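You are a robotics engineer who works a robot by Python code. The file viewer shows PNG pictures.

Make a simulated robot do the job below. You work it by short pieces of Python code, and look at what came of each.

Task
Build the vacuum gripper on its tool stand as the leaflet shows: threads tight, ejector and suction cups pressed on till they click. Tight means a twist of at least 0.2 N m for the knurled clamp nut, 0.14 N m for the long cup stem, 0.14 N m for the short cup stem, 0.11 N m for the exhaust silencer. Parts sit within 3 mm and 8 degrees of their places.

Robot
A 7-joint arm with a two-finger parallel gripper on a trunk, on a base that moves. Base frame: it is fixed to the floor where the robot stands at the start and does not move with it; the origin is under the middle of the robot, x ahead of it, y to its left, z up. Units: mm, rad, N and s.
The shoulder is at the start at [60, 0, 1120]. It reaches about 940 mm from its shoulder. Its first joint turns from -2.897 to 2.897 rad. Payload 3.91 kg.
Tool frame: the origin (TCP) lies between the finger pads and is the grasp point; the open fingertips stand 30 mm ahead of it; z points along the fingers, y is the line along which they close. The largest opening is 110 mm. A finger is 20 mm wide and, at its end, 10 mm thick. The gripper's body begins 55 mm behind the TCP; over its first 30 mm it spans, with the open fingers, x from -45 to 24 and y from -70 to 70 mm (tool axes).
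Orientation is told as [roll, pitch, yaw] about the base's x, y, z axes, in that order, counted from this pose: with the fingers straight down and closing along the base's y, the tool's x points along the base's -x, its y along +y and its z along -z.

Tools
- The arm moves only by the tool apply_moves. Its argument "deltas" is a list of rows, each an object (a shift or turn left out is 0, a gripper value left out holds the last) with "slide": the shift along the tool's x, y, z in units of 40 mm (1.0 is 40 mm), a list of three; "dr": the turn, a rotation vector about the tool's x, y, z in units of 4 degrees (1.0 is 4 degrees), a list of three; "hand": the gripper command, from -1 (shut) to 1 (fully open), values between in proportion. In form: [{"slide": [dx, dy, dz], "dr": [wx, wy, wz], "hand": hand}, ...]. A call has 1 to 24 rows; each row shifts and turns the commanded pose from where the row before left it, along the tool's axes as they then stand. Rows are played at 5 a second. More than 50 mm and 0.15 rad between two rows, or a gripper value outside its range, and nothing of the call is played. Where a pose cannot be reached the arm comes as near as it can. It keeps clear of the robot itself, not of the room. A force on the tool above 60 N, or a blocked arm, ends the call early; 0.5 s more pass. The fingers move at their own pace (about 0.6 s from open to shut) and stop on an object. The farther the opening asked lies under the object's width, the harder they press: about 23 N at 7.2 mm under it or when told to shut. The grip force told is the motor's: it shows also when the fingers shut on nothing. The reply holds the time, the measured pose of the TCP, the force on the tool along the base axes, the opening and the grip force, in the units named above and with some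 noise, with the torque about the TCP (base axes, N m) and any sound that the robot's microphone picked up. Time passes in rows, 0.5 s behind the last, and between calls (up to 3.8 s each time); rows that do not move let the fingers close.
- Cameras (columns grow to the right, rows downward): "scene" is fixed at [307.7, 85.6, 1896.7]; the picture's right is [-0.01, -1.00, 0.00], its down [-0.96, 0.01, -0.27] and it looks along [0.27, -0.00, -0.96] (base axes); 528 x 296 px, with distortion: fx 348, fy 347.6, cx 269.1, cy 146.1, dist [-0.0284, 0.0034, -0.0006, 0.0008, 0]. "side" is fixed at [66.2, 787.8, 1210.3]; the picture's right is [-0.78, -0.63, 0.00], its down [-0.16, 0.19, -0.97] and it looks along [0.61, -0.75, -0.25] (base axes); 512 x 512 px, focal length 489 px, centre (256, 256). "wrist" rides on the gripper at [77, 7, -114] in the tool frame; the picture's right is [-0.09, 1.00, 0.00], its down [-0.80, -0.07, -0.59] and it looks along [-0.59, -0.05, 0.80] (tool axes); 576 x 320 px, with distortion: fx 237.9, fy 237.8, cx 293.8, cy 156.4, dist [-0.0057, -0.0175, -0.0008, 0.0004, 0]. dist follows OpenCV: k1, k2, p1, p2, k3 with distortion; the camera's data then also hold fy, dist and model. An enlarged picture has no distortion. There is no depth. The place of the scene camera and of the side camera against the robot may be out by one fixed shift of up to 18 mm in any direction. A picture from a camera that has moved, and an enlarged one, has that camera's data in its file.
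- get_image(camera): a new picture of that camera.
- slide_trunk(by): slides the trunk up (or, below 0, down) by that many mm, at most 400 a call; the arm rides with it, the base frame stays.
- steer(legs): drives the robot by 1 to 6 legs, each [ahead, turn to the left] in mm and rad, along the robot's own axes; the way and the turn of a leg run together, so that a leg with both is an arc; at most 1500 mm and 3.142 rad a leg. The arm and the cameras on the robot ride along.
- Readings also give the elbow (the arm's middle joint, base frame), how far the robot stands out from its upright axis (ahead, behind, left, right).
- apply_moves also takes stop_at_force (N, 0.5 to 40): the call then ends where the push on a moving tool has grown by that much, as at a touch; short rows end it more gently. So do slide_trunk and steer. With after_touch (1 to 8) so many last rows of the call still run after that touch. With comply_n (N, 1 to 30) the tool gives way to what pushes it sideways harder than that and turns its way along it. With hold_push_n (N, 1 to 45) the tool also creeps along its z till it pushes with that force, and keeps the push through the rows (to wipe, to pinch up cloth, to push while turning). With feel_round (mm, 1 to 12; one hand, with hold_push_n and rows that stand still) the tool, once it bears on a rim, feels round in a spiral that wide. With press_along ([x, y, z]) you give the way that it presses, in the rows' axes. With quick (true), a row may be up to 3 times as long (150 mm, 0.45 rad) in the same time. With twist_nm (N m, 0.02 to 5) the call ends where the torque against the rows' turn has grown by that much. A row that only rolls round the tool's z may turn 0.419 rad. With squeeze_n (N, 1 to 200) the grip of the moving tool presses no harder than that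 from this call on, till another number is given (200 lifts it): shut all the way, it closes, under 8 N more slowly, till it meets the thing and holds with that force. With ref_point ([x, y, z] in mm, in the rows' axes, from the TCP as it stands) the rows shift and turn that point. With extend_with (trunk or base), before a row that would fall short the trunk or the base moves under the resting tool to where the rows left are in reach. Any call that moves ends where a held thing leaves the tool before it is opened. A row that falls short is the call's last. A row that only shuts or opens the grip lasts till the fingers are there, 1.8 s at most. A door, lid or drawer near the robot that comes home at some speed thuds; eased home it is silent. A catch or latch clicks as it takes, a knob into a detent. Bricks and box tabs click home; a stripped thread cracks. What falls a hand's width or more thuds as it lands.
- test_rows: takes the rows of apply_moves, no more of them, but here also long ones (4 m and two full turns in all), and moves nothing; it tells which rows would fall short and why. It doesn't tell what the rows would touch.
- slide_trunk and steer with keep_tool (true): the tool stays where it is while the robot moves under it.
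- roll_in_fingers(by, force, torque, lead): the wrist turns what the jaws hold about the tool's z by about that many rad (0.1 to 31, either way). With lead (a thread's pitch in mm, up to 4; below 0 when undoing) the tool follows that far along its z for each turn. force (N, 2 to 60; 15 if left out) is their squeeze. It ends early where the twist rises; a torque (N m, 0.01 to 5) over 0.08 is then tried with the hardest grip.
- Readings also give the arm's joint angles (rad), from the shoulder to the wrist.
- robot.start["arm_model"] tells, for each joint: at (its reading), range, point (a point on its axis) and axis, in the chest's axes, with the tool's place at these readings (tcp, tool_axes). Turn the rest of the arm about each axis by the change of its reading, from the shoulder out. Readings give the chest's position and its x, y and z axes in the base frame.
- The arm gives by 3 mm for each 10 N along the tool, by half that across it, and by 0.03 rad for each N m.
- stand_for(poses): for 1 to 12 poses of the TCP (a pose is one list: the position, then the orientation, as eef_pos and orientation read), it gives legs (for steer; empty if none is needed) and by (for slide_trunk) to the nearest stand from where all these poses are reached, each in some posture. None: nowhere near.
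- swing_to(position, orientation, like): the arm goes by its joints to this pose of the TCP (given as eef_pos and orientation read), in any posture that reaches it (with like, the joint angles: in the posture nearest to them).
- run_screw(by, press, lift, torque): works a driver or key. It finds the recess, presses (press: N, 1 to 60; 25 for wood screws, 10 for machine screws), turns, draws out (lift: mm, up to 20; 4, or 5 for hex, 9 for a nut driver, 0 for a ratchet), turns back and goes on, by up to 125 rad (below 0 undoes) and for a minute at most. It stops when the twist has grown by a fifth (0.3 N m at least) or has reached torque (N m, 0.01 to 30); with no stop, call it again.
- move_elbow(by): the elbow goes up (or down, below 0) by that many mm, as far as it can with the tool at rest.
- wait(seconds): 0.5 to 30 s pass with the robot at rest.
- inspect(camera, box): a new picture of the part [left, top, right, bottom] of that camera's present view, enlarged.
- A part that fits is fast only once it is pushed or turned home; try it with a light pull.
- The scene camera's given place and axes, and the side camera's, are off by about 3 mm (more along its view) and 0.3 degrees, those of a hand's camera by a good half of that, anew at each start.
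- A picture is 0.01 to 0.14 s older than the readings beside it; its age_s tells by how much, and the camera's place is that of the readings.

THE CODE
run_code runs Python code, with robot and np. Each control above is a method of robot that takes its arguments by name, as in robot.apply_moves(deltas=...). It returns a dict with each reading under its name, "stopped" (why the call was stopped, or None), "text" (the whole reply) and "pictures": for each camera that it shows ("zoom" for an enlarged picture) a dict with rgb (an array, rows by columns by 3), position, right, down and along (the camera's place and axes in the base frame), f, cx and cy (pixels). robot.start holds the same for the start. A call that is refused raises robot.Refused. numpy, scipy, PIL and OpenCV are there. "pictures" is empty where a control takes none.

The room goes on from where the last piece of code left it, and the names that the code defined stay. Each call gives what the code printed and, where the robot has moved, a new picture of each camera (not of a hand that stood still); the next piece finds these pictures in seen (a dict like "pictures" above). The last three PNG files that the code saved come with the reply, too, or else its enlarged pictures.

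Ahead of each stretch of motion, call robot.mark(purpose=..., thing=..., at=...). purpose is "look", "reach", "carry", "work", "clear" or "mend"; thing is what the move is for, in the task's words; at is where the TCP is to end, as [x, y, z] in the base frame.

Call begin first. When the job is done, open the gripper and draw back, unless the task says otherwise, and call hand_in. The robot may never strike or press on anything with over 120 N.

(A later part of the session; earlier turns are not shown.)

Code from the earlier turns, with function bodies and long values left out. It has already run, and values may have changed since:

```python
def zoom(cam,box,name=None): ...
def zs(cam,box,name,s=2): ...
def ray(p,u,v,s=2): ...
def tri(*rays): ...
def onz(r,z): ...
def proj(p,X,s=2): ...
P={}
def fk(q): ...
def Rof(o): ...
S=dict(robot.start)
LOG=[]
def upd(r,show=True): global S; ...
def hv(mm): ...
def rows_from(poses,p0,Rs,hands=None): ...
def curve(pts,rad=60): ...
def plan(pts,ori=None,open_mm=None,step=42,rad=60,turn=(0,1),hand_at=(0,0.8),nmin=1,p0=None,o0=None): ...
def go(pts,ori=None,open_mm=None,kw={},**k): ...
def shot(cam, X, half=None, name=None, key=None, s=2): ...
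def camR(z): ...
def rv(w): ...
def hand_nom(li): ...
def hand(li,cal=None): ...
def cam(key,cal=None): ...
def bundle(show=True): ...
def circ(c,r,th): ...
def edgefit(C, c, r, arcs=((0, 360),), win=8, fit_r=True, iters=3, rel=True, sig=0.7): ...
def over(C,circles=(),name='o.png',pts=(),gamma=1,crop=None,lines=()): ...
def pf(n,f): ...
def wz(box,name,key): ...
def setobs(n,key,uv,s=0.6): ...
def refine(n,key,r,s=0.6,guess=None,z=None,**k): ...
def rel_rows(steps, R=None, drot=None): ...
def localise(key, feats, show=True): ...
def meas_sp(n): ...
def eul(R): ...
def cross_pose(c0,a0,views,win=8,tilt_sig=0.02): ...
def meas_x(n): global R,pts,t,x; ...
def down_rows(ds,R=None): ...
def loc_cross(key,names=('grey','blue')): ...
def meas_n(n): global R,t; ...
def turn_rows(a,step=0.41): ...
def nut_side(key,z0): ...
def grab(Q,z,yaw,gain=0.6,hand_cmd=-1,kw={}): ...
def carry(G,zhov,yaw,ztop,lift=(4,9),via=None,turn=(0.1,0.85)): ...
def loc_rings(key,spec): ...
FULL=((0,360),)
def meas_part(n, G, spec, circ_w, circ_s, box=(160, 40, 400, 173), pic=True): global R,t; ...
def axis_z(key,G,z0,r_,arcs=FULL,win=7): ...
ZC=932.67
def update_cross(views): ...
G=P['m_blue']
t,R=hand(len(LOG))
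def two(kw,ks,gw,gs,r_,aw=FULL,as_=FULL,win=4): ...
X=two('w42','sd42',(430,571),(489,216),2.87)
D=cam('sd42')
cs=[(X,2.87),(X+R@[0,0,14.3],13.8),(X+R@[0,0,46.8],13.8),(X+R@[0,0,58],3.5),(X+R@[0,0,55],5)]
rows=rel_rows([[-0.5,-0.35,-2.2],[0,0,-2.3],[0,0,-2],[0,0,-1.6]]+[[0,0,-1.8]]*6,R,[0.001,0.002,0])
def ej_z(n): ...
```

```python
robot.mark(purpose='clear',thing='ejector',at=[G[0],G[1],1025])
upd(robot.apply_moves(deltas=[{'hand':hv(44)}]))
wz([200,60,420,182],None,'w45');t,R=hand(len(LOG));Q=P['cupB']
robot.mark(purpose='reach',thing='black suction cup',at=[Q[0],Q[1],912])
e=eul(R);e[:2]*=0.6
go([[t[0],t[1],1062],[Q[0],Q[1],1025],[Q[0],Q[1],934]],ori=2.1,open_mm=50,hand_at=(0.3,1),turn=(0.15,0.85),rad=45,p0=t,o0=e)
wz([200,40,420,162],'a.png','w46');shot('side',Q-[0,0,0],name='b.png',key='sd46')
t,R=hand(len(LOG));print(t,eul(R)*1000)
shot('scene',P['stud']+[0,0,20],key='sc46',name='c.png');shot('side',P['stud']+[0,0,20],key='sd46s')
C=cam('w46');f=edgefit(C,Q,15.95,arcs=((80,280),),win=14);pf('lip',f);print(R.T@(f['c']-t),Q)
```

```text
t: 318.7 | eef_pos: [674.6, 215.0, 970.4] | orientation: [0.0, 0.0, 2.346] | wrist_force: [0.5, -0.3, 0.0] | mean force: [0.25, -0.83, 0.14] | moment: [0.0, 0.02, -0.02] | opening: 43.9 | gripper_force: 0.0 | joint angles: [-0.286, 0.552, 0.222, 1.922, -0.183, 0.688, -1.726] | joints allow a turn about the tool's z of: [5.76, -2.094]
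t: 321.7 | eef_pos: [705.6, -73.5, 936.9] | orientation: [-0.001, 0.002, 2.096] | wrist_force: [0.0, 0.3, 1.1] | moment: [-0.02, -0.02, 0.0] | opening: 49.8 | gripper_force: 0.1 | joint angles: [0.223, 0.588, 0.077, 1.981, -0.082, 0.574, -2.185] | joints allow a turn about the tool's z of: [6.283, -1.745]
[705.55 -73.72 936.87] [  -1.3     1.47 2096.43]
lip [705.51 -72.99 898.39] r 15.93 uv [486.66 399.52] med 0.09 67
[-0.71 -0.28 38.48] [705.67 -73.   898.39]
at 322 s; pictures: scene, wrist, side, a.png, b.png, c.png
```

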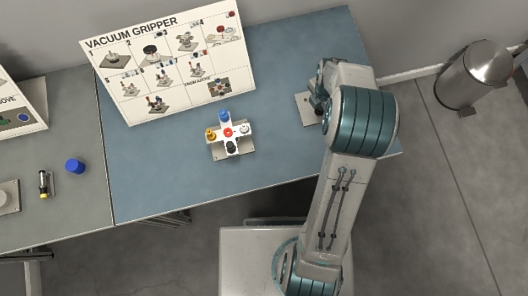

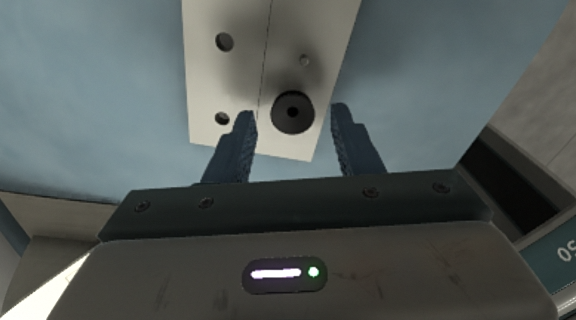

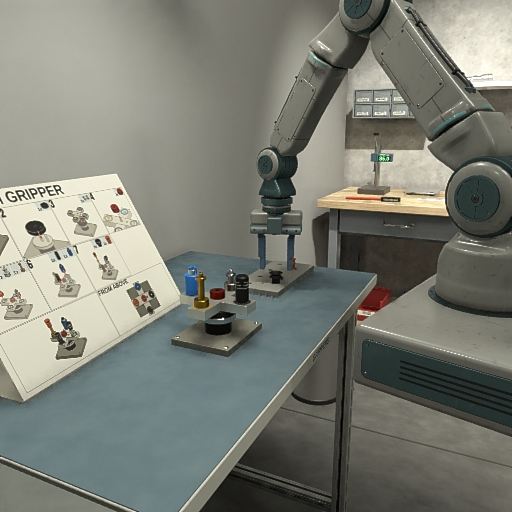

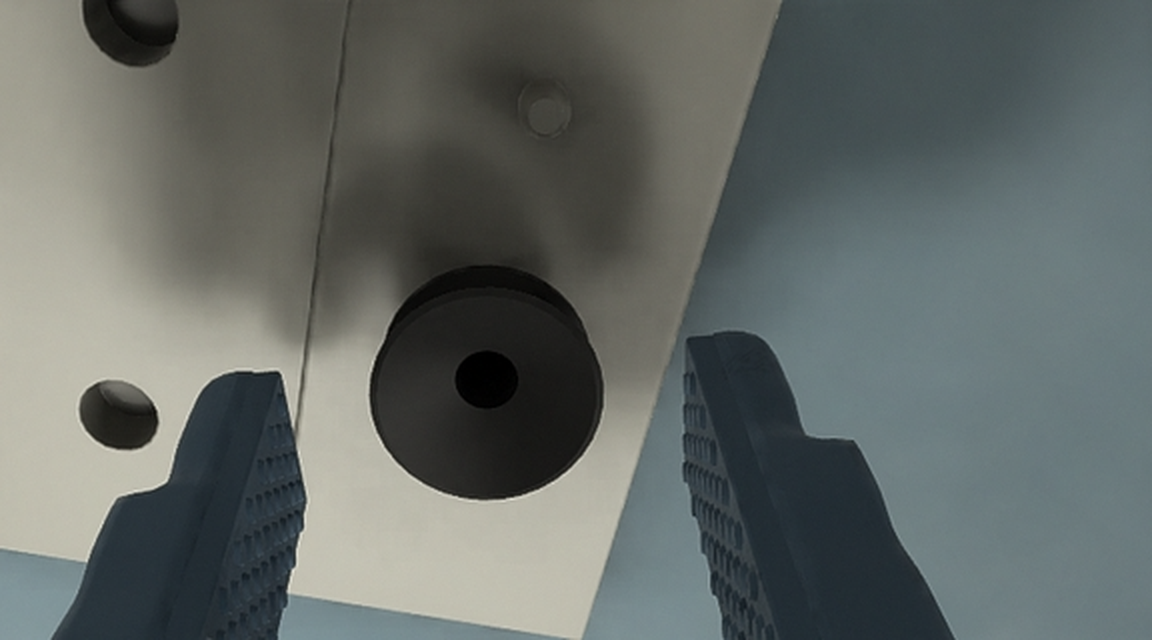

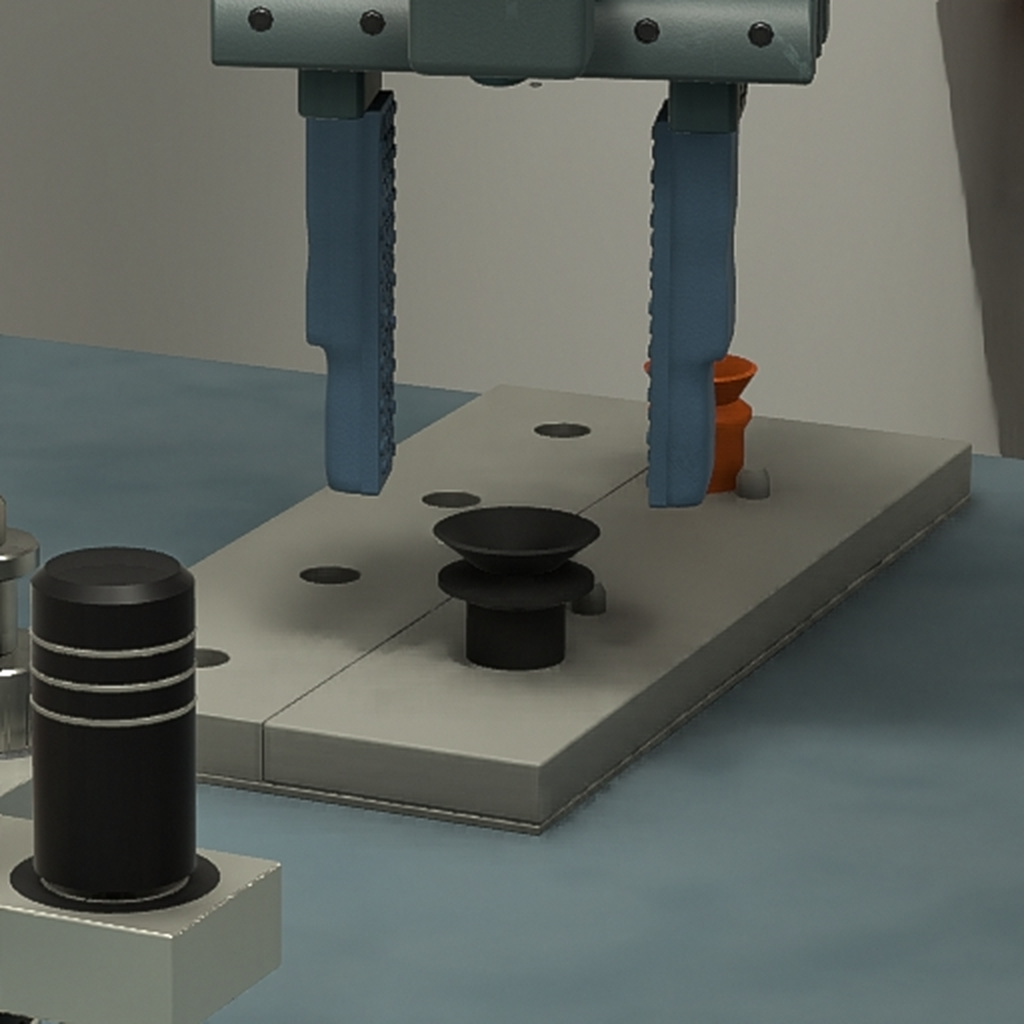

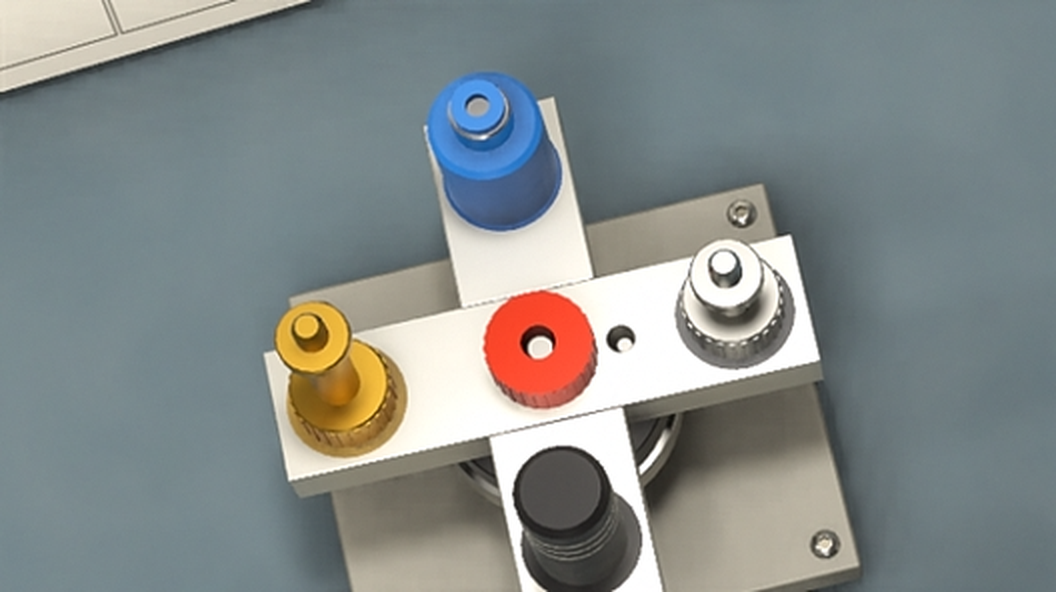

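```python
for n,h in[('grey',30),('gold',50)]:
    f2=edgefit(cam('sc46'),P['m_'+n]+[0,0,h],8.8,arcs=((90,270),),win=4,fit_r=False);print(n,f2['c']-P['m_'+n])
    axis_z('sd46s',P['m_'+n],ZC+h+8,2.75,((110,250),),win=4)
grab(f['c'],911,2.1,gain=0.4)
wz([220,70,370,153],'a.png','w47');shot('side',Q,name='b.png',key='sd47');t,R=hand(len(LOG));print(t,eul(R)*1000)
f=edgefit(cam('w47'),np.r_[t[:2],Q[2]],15.95,arcs=((115,245),),win=14,fit_r=False);pf('lip',f);print(R.T@(f['c']-t))
```

```text
grey [-0.4   0.14 30.  ]
z 970.57 over cross 37.9 [0.03, 0.03] 0.25
gold [ 0.1  -0.42 50.  ]
z 990.57 over cross 57.9 [0.0, 0.0] 0.24
t: 323.4 | eef_pos: [706.2, -72.5, 910.7] | orientation: [0.0, 0.003, 2.105] | wrist_force: [-0.6, 0.7, 0.1] | moment: [0.03, -0.03, -0.02] | opening: 30.2 | gripper_force: 23.5 | joint angles: [0.218, 0.648, 0.075, 1.981, -0.096, 0.517, -2.178] | joints allow a turn about the tool's z of: [6.283, -1.745]
[706.36 -72.5  910.4 ] [   0.94    2.77 2104.  ]
lip [705.96 -71.52 898.39] r 15.95 uv [563.11 508.  ] med 0.24 20
[-1.08 -0.16 12.  ]
at 323 s; pictures: scene, wrist, side, a.png, b.png
```

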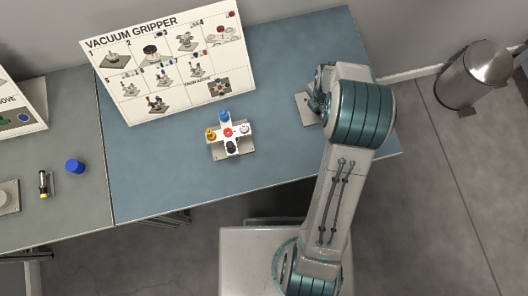

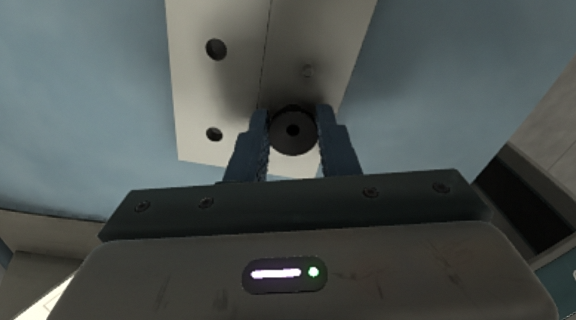

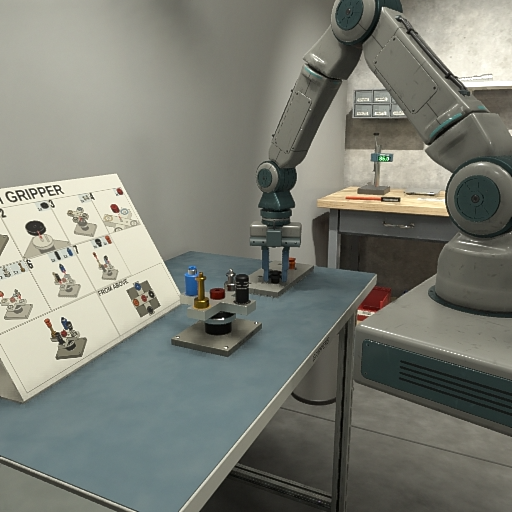

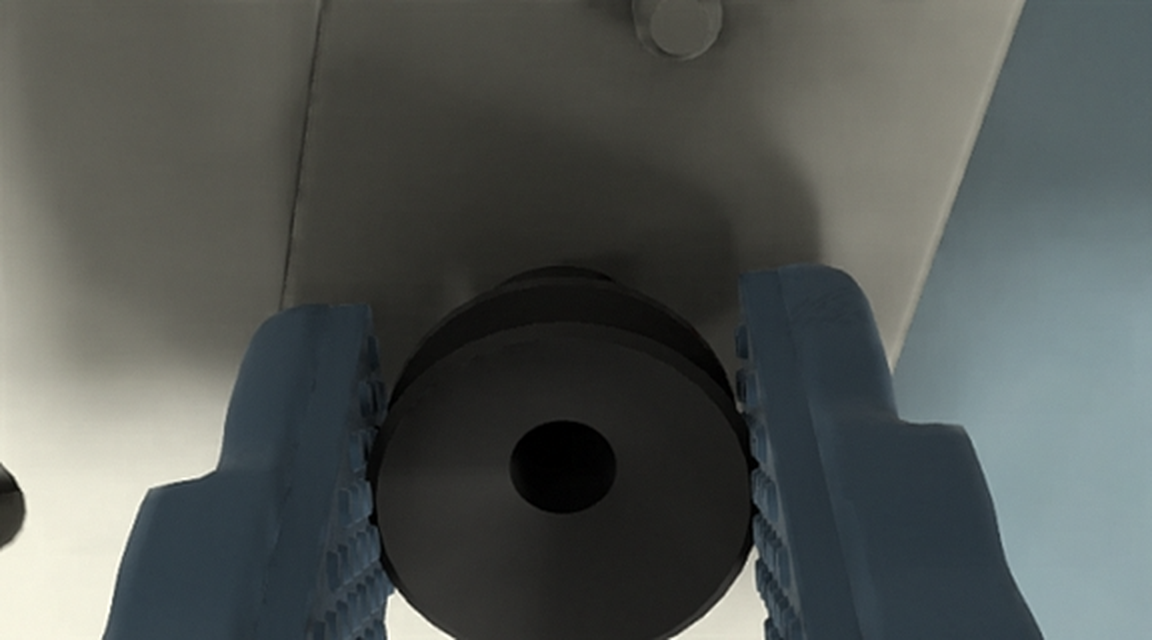

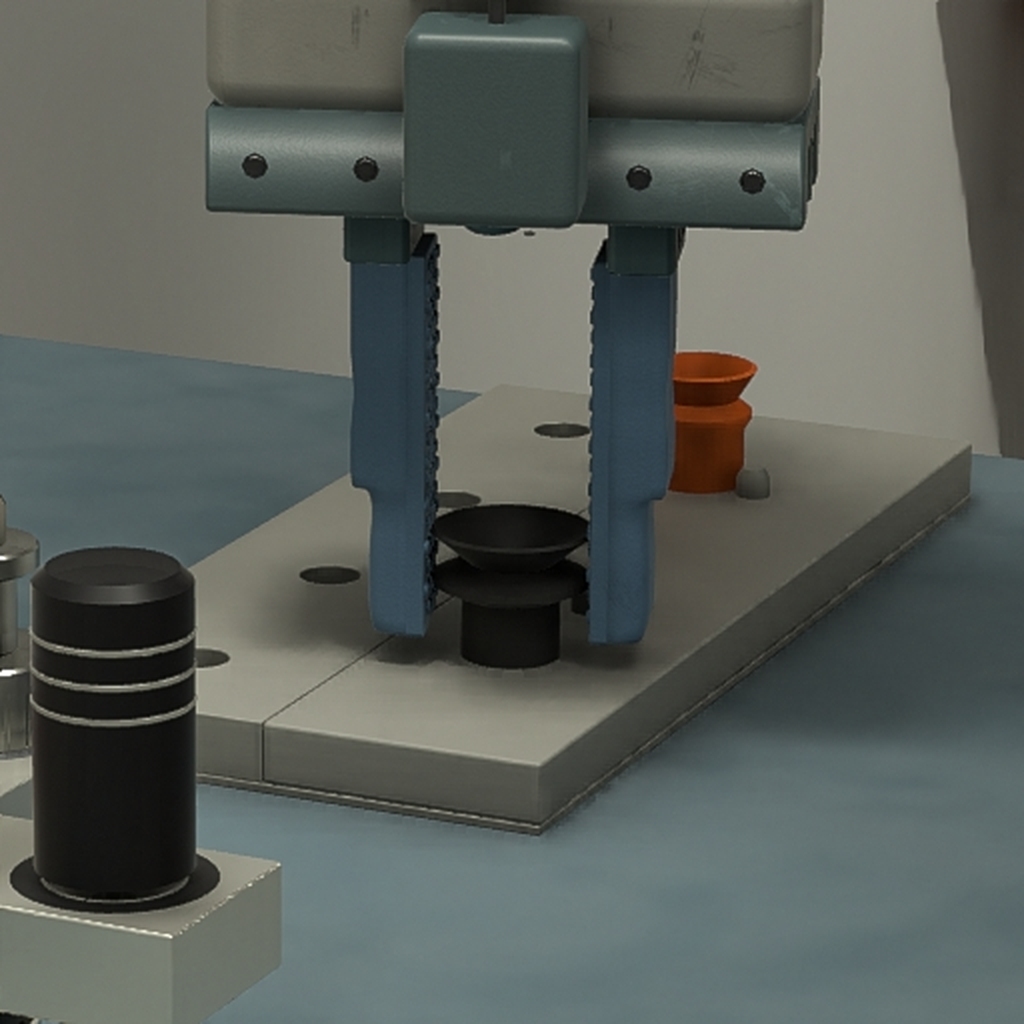

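```python
G=P['m_grey'];robot.mark(purpose='carry',thing='black suction cup',at=[G[0],G[1],1000])
carry(G-Rof([0,0,2.35])@np.array([-0.7,0,0]),1015,2.35,1050)
wz([170,20,440,170],'a.png','w48');shot('side',G+[0,0,35],name='b.png',key='sd48')
t,R=hand(len(LOG));print(t,eul(R)*1000,G)
```

```text
t: 327.0 | eef_pos: [638.6, 155.7, 1013.8] | orientation: [-0.003, -0.004, 2.349] | wrist_force: [0.1, 0.3, 0.7] | moment: [-0.03, 0.0, -0.01] | opening: 30.2 | gripper_force: 23.1 | joint angles: [-0.148, 0.36, 0.262, 2.096, -0.133, 0.698, -1.852] | joints allow a turn about the tool's z of: [5.934, -2.094]
[ 637.93  154.85 1013.8 ] [  -3.4    -4.47 2348.91] [636.49 155.61 932.67]
at 327 s; pictures: scene, wrist, side, a.png, b.png
```

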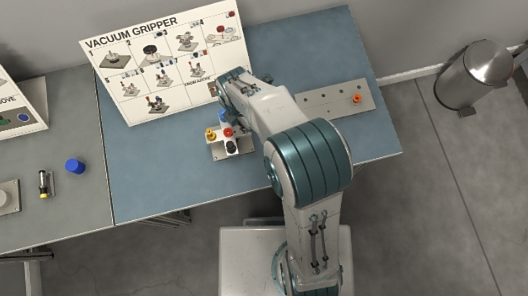

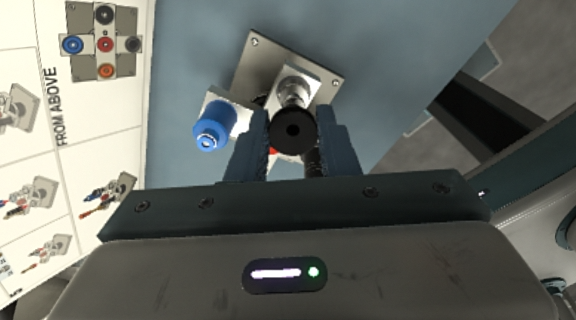

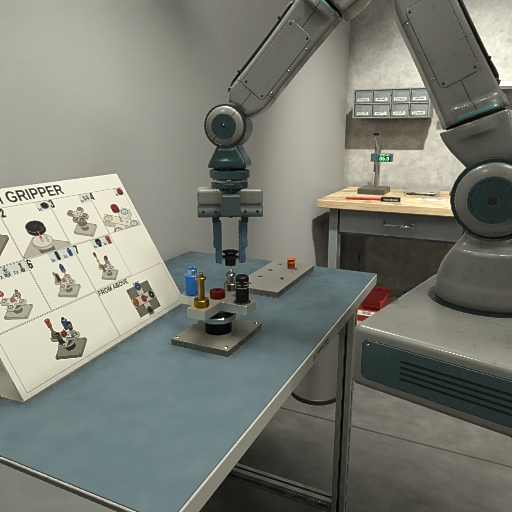

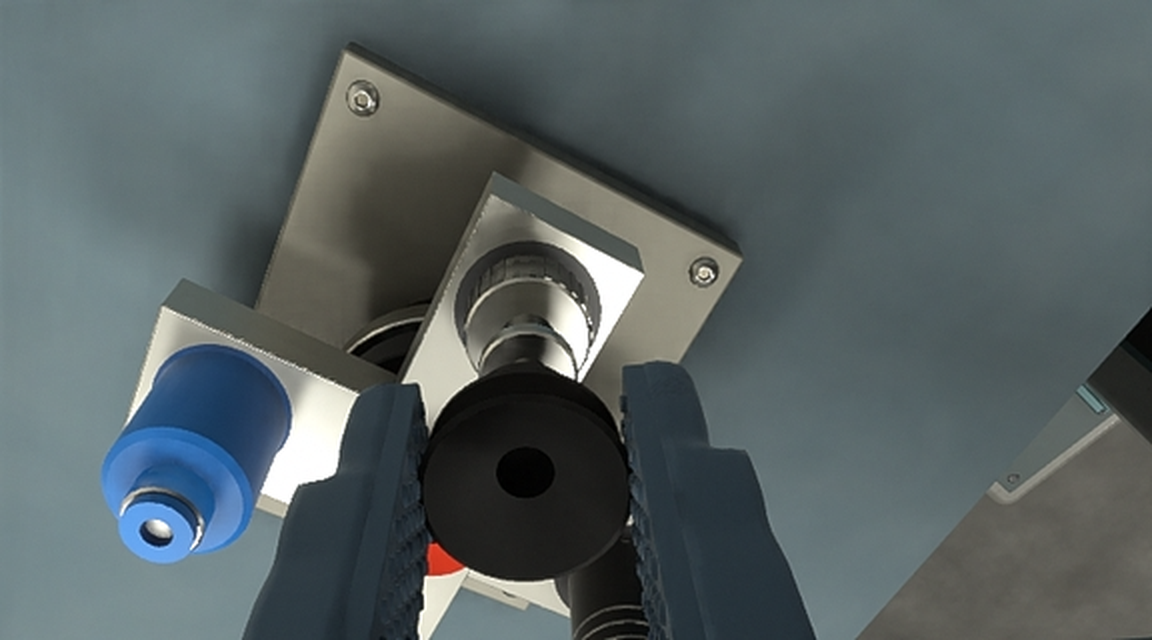

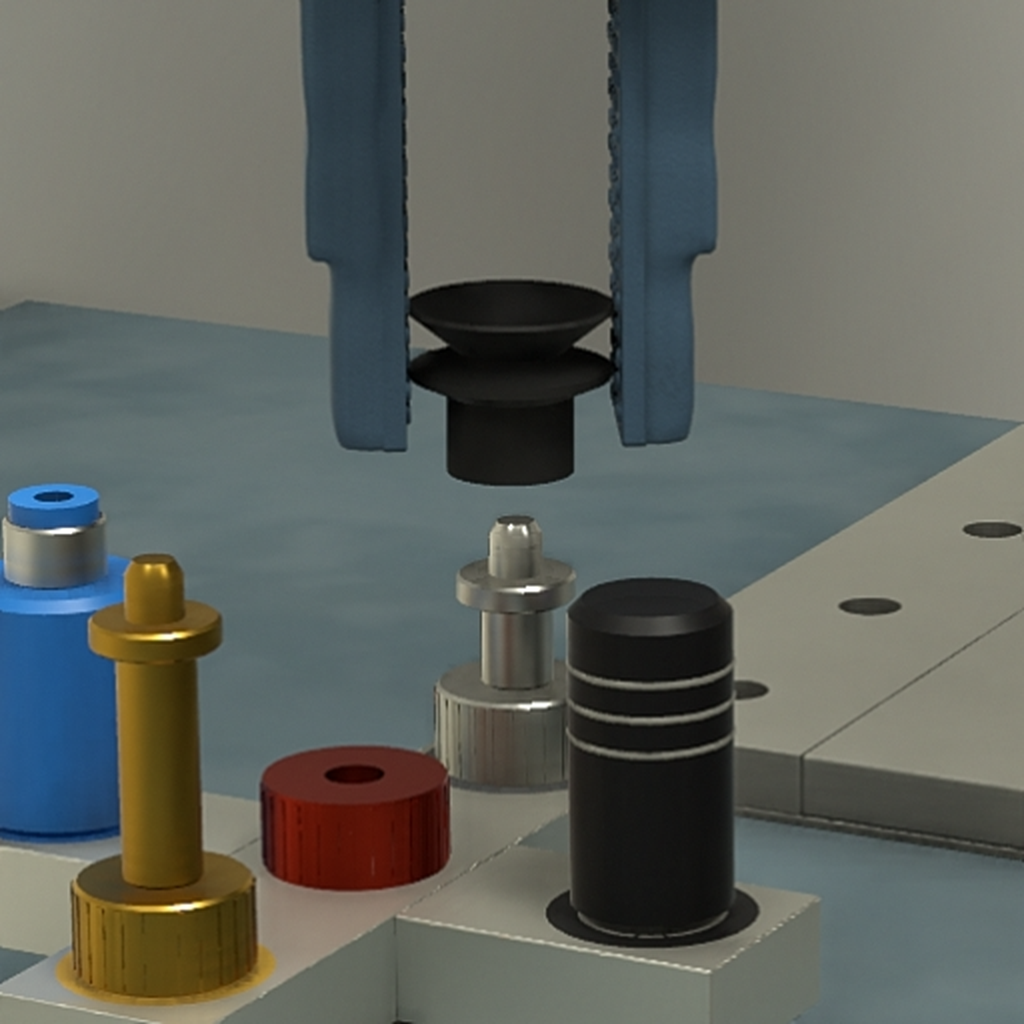

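```python
def loc_any(key,feats):
    C=cam(key);fs=[]
    for X,r_,arcs in feats:
        f=edgefit(C,X,r_,arcs=arcs,win=9,fit_r=False,iters=4);fs.append((X,f['uv'],0.8))
        if f['med']>0.6 or f['n']<25: print('poor',X,f['med'],f['n'])
    localise(key,fs)
EJT=P['m_blue']+[0,0,47.9]
loc_any('w48',[(EJT,6.6,((90,270),)),(P['m_grey'],14.87,((-80,80),)),(P['m_blue'],14.87,((-60,60),))])
t,R=hand(len(LOG));print(t)
X=two('w48','sd48',(526,493),(511,304),15.95,aw=((115,245),),as_=((110,250),),win=6)
cs=[(X,15.95),(X+R@[0,0,10],15),(X+R@[0,0,25.3],9.4)]
over(cam('sd48'),cs,'b.png',crop=(256,156,768,668),gamma=0.6);over(cam('w48'),cs+[(X+R@[0,0,6],4.6)],'a.png',gamma=0.5,crop=(330,250,730,620))
```

```text
hand corr [-0.46  0.02  0.43 -0.04 -0.05  0.12] [-0.05  0.54  0.06 -0.19  0.12 -0.27]
[ 637.47  154.87 1014.24]
in hand [-0.25 -0.33 11.06] off [ 1.04 -0.27 70.51] [0.26, 0.26] 0.21 0.27
at 327 s; pictures: b.png, a.png
```

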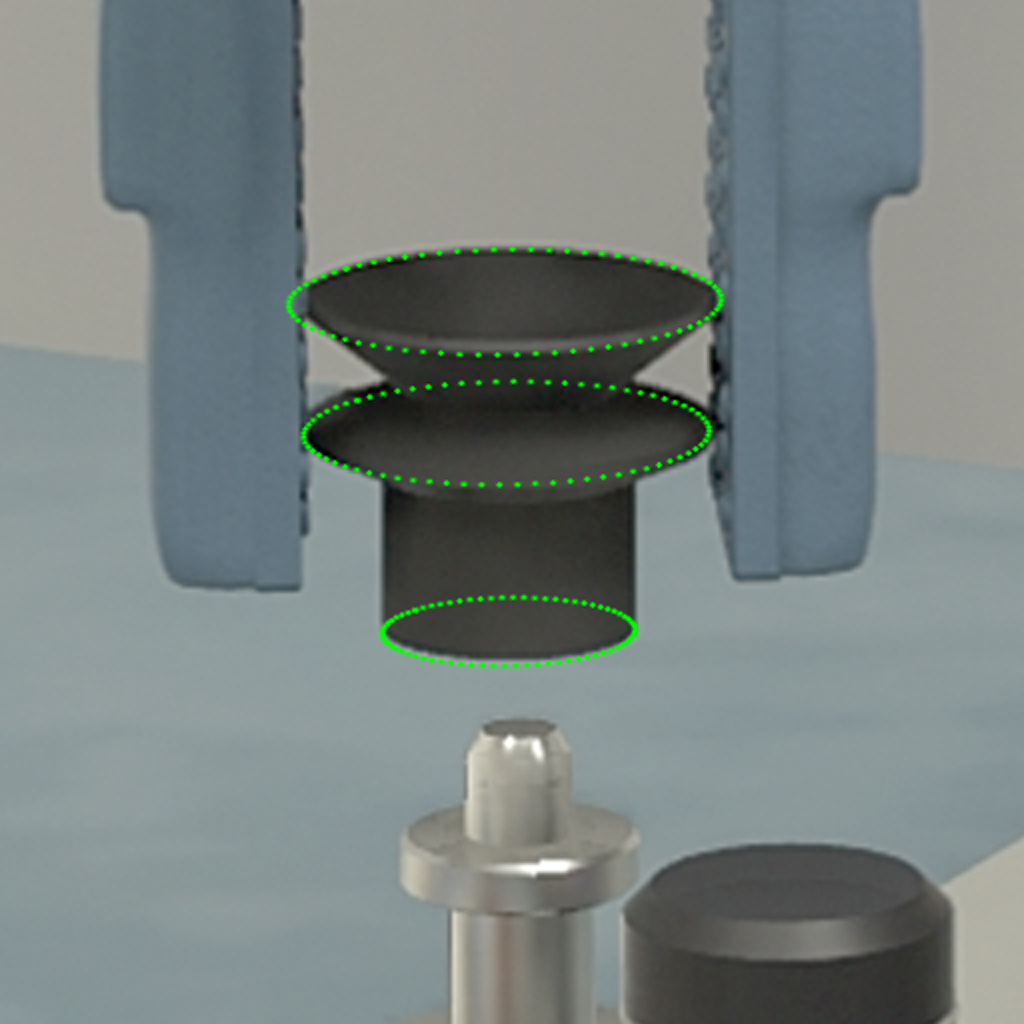

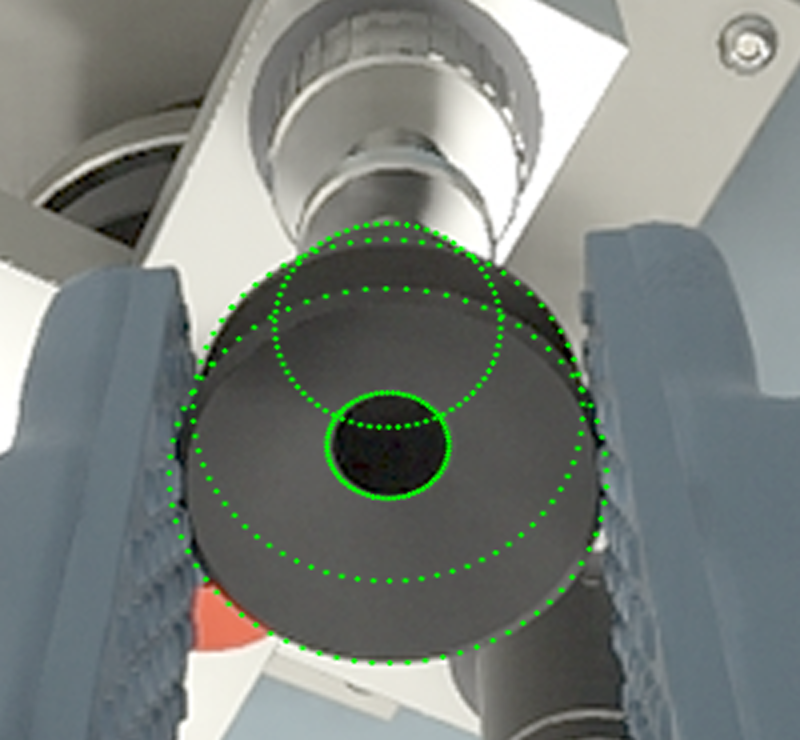

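```python
robot.mark(purpose='work',thing='black suction cup',at=[G[0],G[1],998.5])
rows=rel_rows([[-0.55,0.15,-2.4],[0,0,-2.5],[0,0,-2.2],[0,0,-1.6]]+[[0,0,-1.6]]*6,R,[0.001,0.002,0])
r=upd(robot.apply_moves(deltas=rows,stop_at_force=9))
def cup_z(n,r_,dz,up=35):
    shot('side',G+[0,0,up],name='b.png',key='sd%d'%n)
    return axis_z('sd%d'%n,G,S['eef_pos'][2]-dz,r_,((110,250),),win=14)
cup_z(49,15.95,11.1)
```

```text
t: 329.5 | eef_pos: [636.6, 156.0, 998.3] | orientation: [0.005, -0.005, 2.351] | wrist_force: [-0.3, 0.3, 5.8] | moment: [-0.14, 0.2, -0.05] | opening: 30.2 | gripper_force: 23.3 | joint angles: [-0.162, 0.393, 0.253, 2.105, -0.154, 0.665, -1.833] | joints allow a turn about the tool's z of: [5.934, -2.094] | heard: snap
z 987.72 over cross 55.05 [0.09, 0.09] 0.27
at 330 s; pictures: scene, wrist, side, b.png
```

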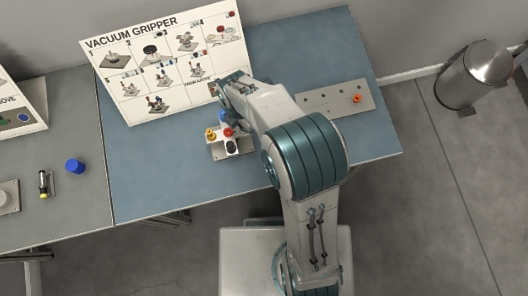

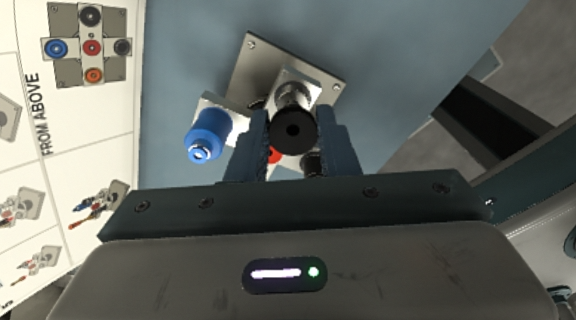

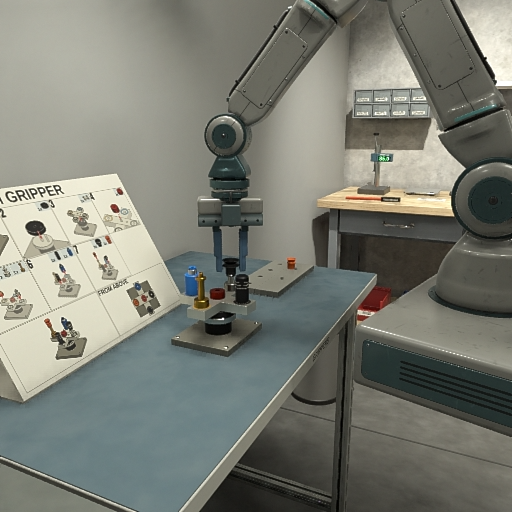

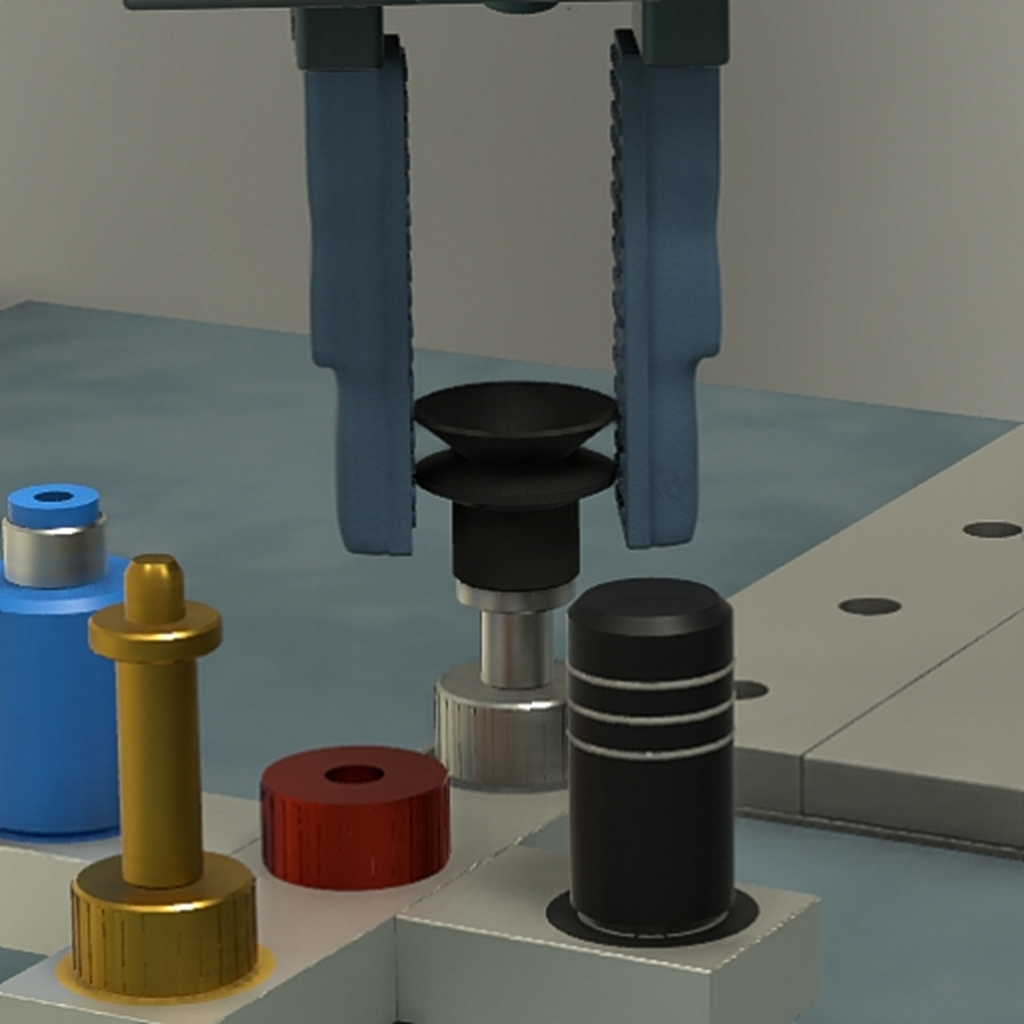

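```python
r=upd(robot.apply_moves(deltas=down_rows([-1.9,-1.8])+[{}]*3))
cup_z(50,15.95,11.1)
```

```text
t: 330.6 | eef_pos: [636.6, 156.0, 998.3] | orientation: [0.006, -0.005, 2.351] | wrist_force: [0.2, 2.5, -4.8] | mean force: [0.91, 2.81, -4.89] | moment: [-0.05, 0.03, -0.01] | opening: 30.2 | gripper_force: 23.0 | joint angles: [-0.159, 0.391, 0.253, 2.105, -0.152, 0.667, -1.834] | joints allow a turn about the tool's z of: [5.934, -2.094]
z 987.76 over cross 55.09 [0.02, 0.02] 0.51
at 331 s; pictures: scene, wrist, side, b.png
```

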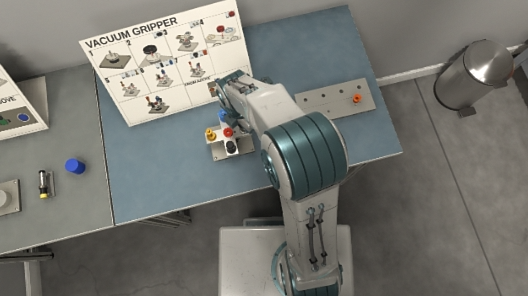

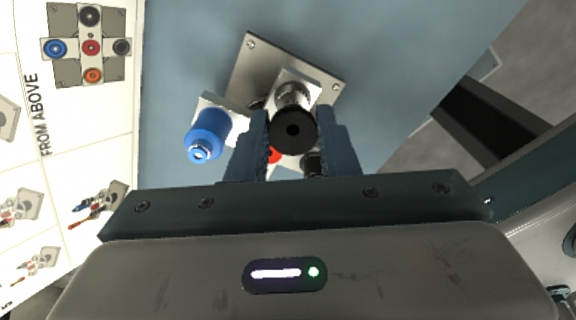

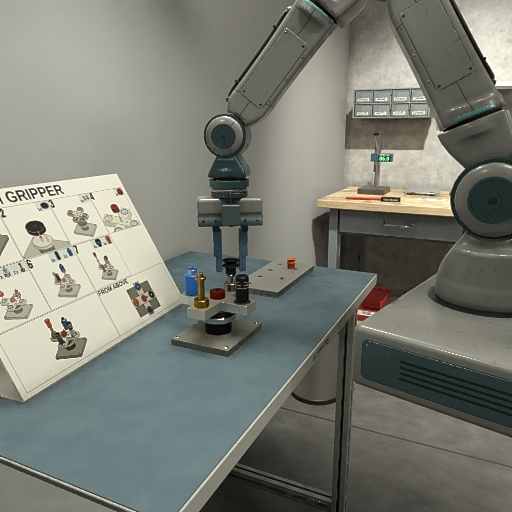

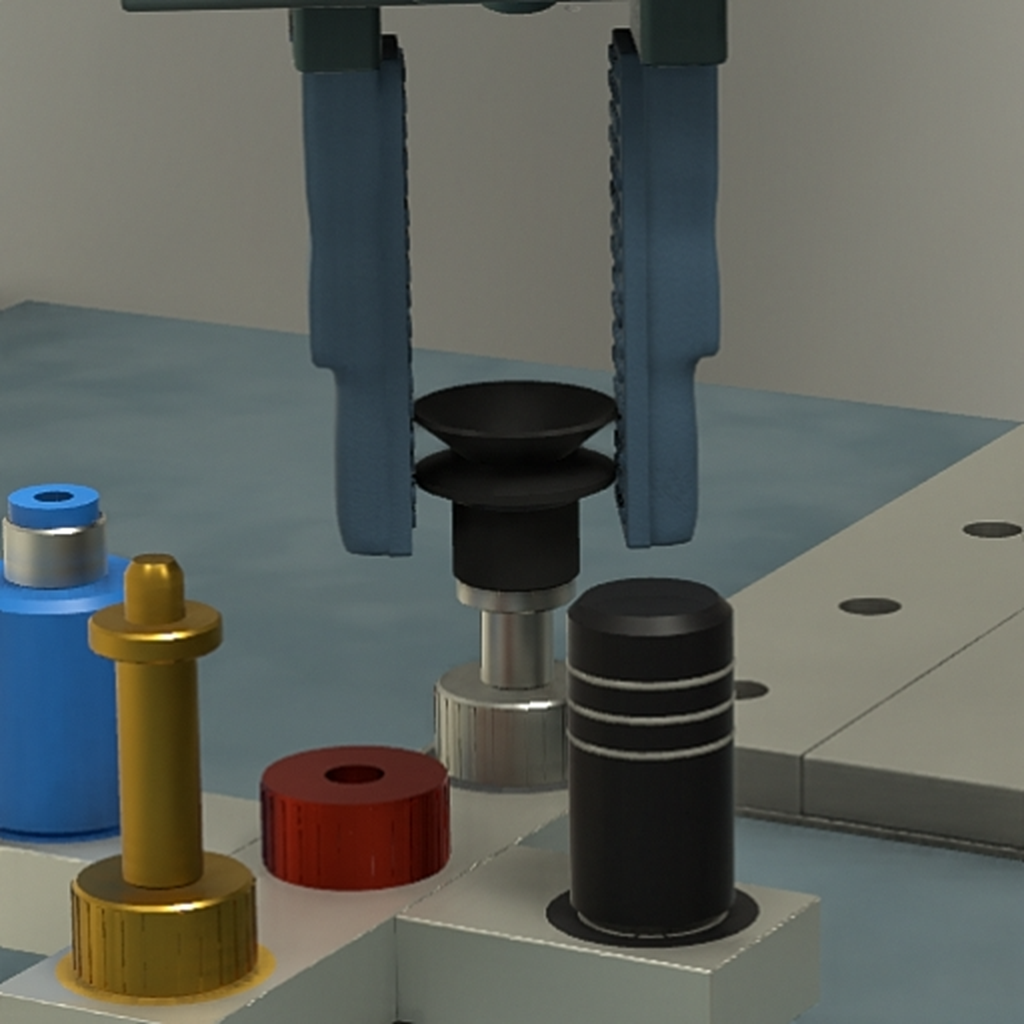

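```python
robot.mark(purpose='clear',thing='black suction cup',at=[G[0],G[1],1030])
upd(robot.apply_moves(deltas=[{'hand':hv(46)}]))
wz([200,60,420,182],None,'w51');t,R=hand(len(LOG));Q=P['cupO']
robot.mark(purpose='reach',thing='orange suction cup',at=[Q[0],Q[1],913])
e=eul(R);e[:2]*=0.6
go([[t[0],t[1],1066],[Q[0],Q[1],1025],[Q[0],Q[1],935]],ori=2.0,turn=(0.15,0.85),rad=45,p0=t,o0=e)
wz([200,40,420,162],'a.png','w52');shot('side',Q-[0,0,0],name='b.png',key='sd52')
t,R=hand(len(LOG));print(t,eul(R)*1000)
C=cam('w52');f=edgefit(C,Q,12,arcs=((80,280),),win=16,iters=4);pf('lip',f);print(R.T@(f['c']-t),Q)
print('peg top',tri(ray(cam('sc_tray'),756,342),ray(cam('sd_tray'),783,373)))
```

```text
t: 331.6 | eef_pos: [638.5, 153.8, 997.9] | orientation: [0.006, -0.005, 2.351] | wrist_force: [-0.1, 0.3, -0.2] | mean force: [-0.3, 0.06, -0.28] | moment: [0.02, -0.01, -0.01] | opening: 46.0 | gripper_force: 0.1 | joint angles: [-0.159, 0.393, 0.253, 2.105, -0.152, 0.667, -1.834] | joints allow a turn about the tool's z of: [5.934, -2.094]
t: 335.0 | eef_pos: [745.7, -193.5, 936.0] | orientation: [-0.005, -0.007, 1.995] | wrist_force: [0.2, 0.2, 0.0] | moment: [-0.02, 0.0, 0.0] | opening: 46.0 | gripper_force: 0.1 | joint angles: [0.414, 0.716, 0.052, 1.716, -0.04, 0.712, -2.337] | joints allow a turn about the tool's z of: [6.109, -1.396]
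[ 746.21 -193.67  936.54] [  -4.38   -7.72 1994.17]
lip [ 749.31 -195.09  898.29] r 12.47 uv [471.01 377.41] med 0.82 61
[ 2.87 -2.07 38.24] [ 747.77 -194.08  898.29]
peg top (array([ 733.57, -193.32,  878.97]), [0.05, 0.05])
at 335 s; pictures: scene, wrist, side, a.png, b.png
```

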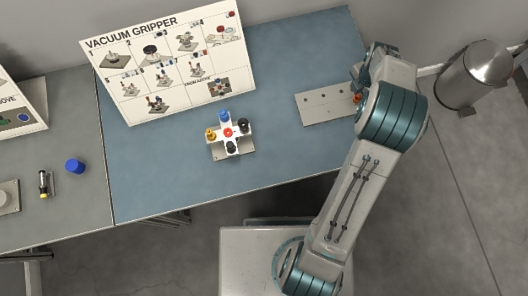

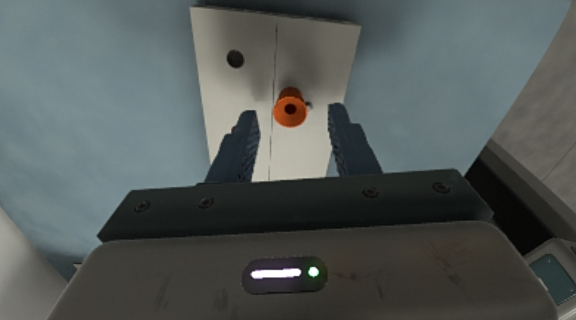

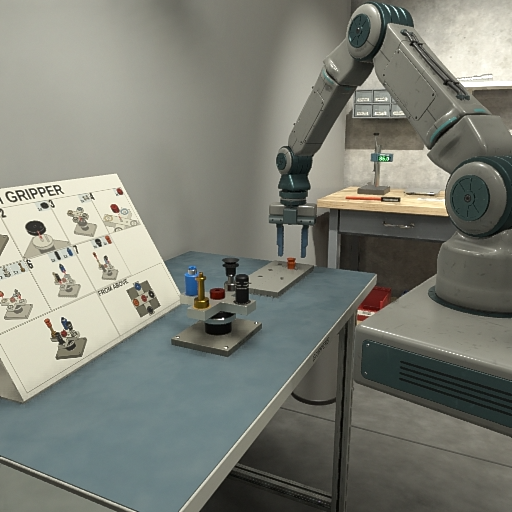

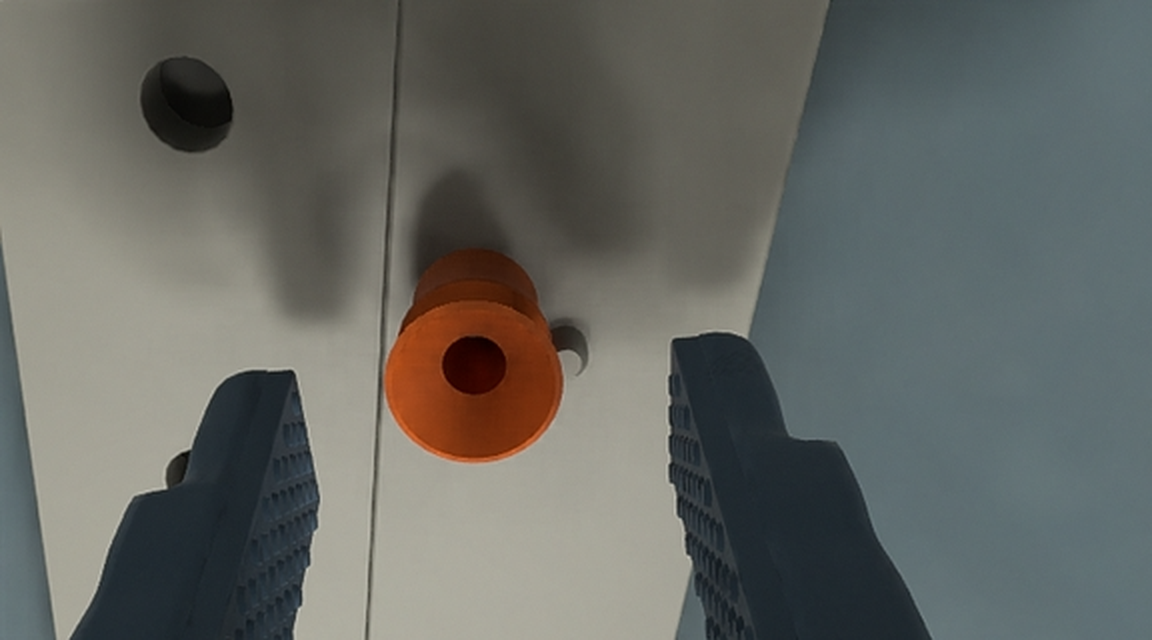

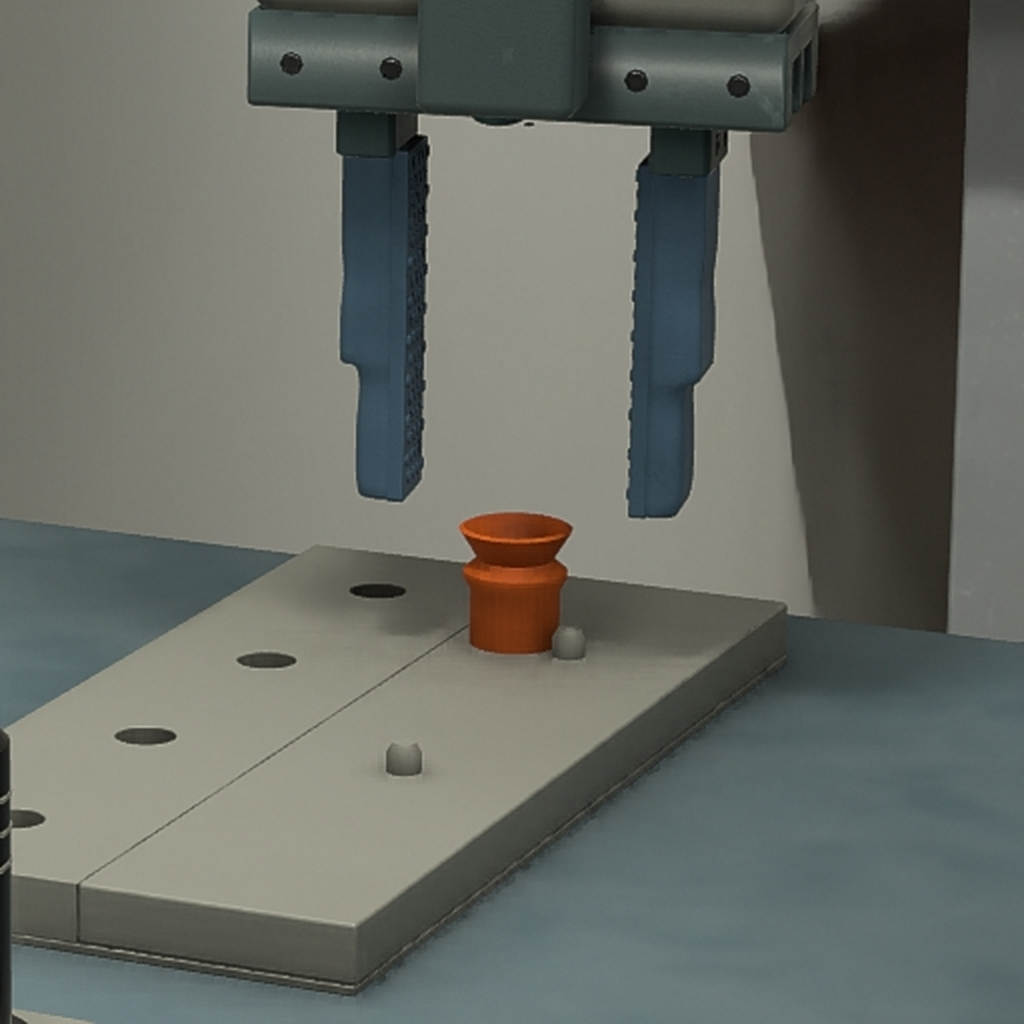

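```python
f=edgefit(C,onz(ray(C,475,383),Q[2]),12,arcs=((80,280),),win=4);pf('lip',f);print(R.T@(f['c']-t))
assert f['med']<0.4
d=f['c'][:2]-t[:2];L=np.linalg.norm(d)
grab(f['c'],913.3,1.997,gain=max(0.4,(L-0.8)/L))
wz([220,80,370,163],'a.png','w53');shot('side',Q,name='b.png',key='sd53');t,R=hand(len(LOG));print(t,eul(R)*1000)
f=edgefit(cam('w53'),np.r_[t[:2],Q[2]],12,arcs=((115,245),),win=18,fit_r=False);pf('lip',f);print(R.T@(f['c']-t))
```

```text
lip [ 748.57 -194.13  898.29] r 12.04 uv [473.93 385.19] med 0.03 66
[ 1.69 -1.79 38.25]
t: 336.6 | eef_pos: [746.6, -194.0, 913.8] | orientation: [0.0, 0.002, 2.0] | wrist_force: [-0.3, -0.2, 0.7] | moment: [0.02, -0.01, -0.01] | opening: 22.3 | gripper_force: 22.5 | joint angles: [0.408, 0.759, 0.049, 1.714, -0.054, 0.668, -2.328] | joints allow a turn about the tool's z of: [6.109, -1.396]
[ 746.82 -194.49  913.62] [  -0.67    1.43 1999.78]
lip [ 746.56 -194.19  898.29] r 12.00 uv [565.77 402.15] med 0.17 37
[-0.4   0.13 15.33]
at 337 s; pictures: scene, wrist, side, a.png, b.png
```

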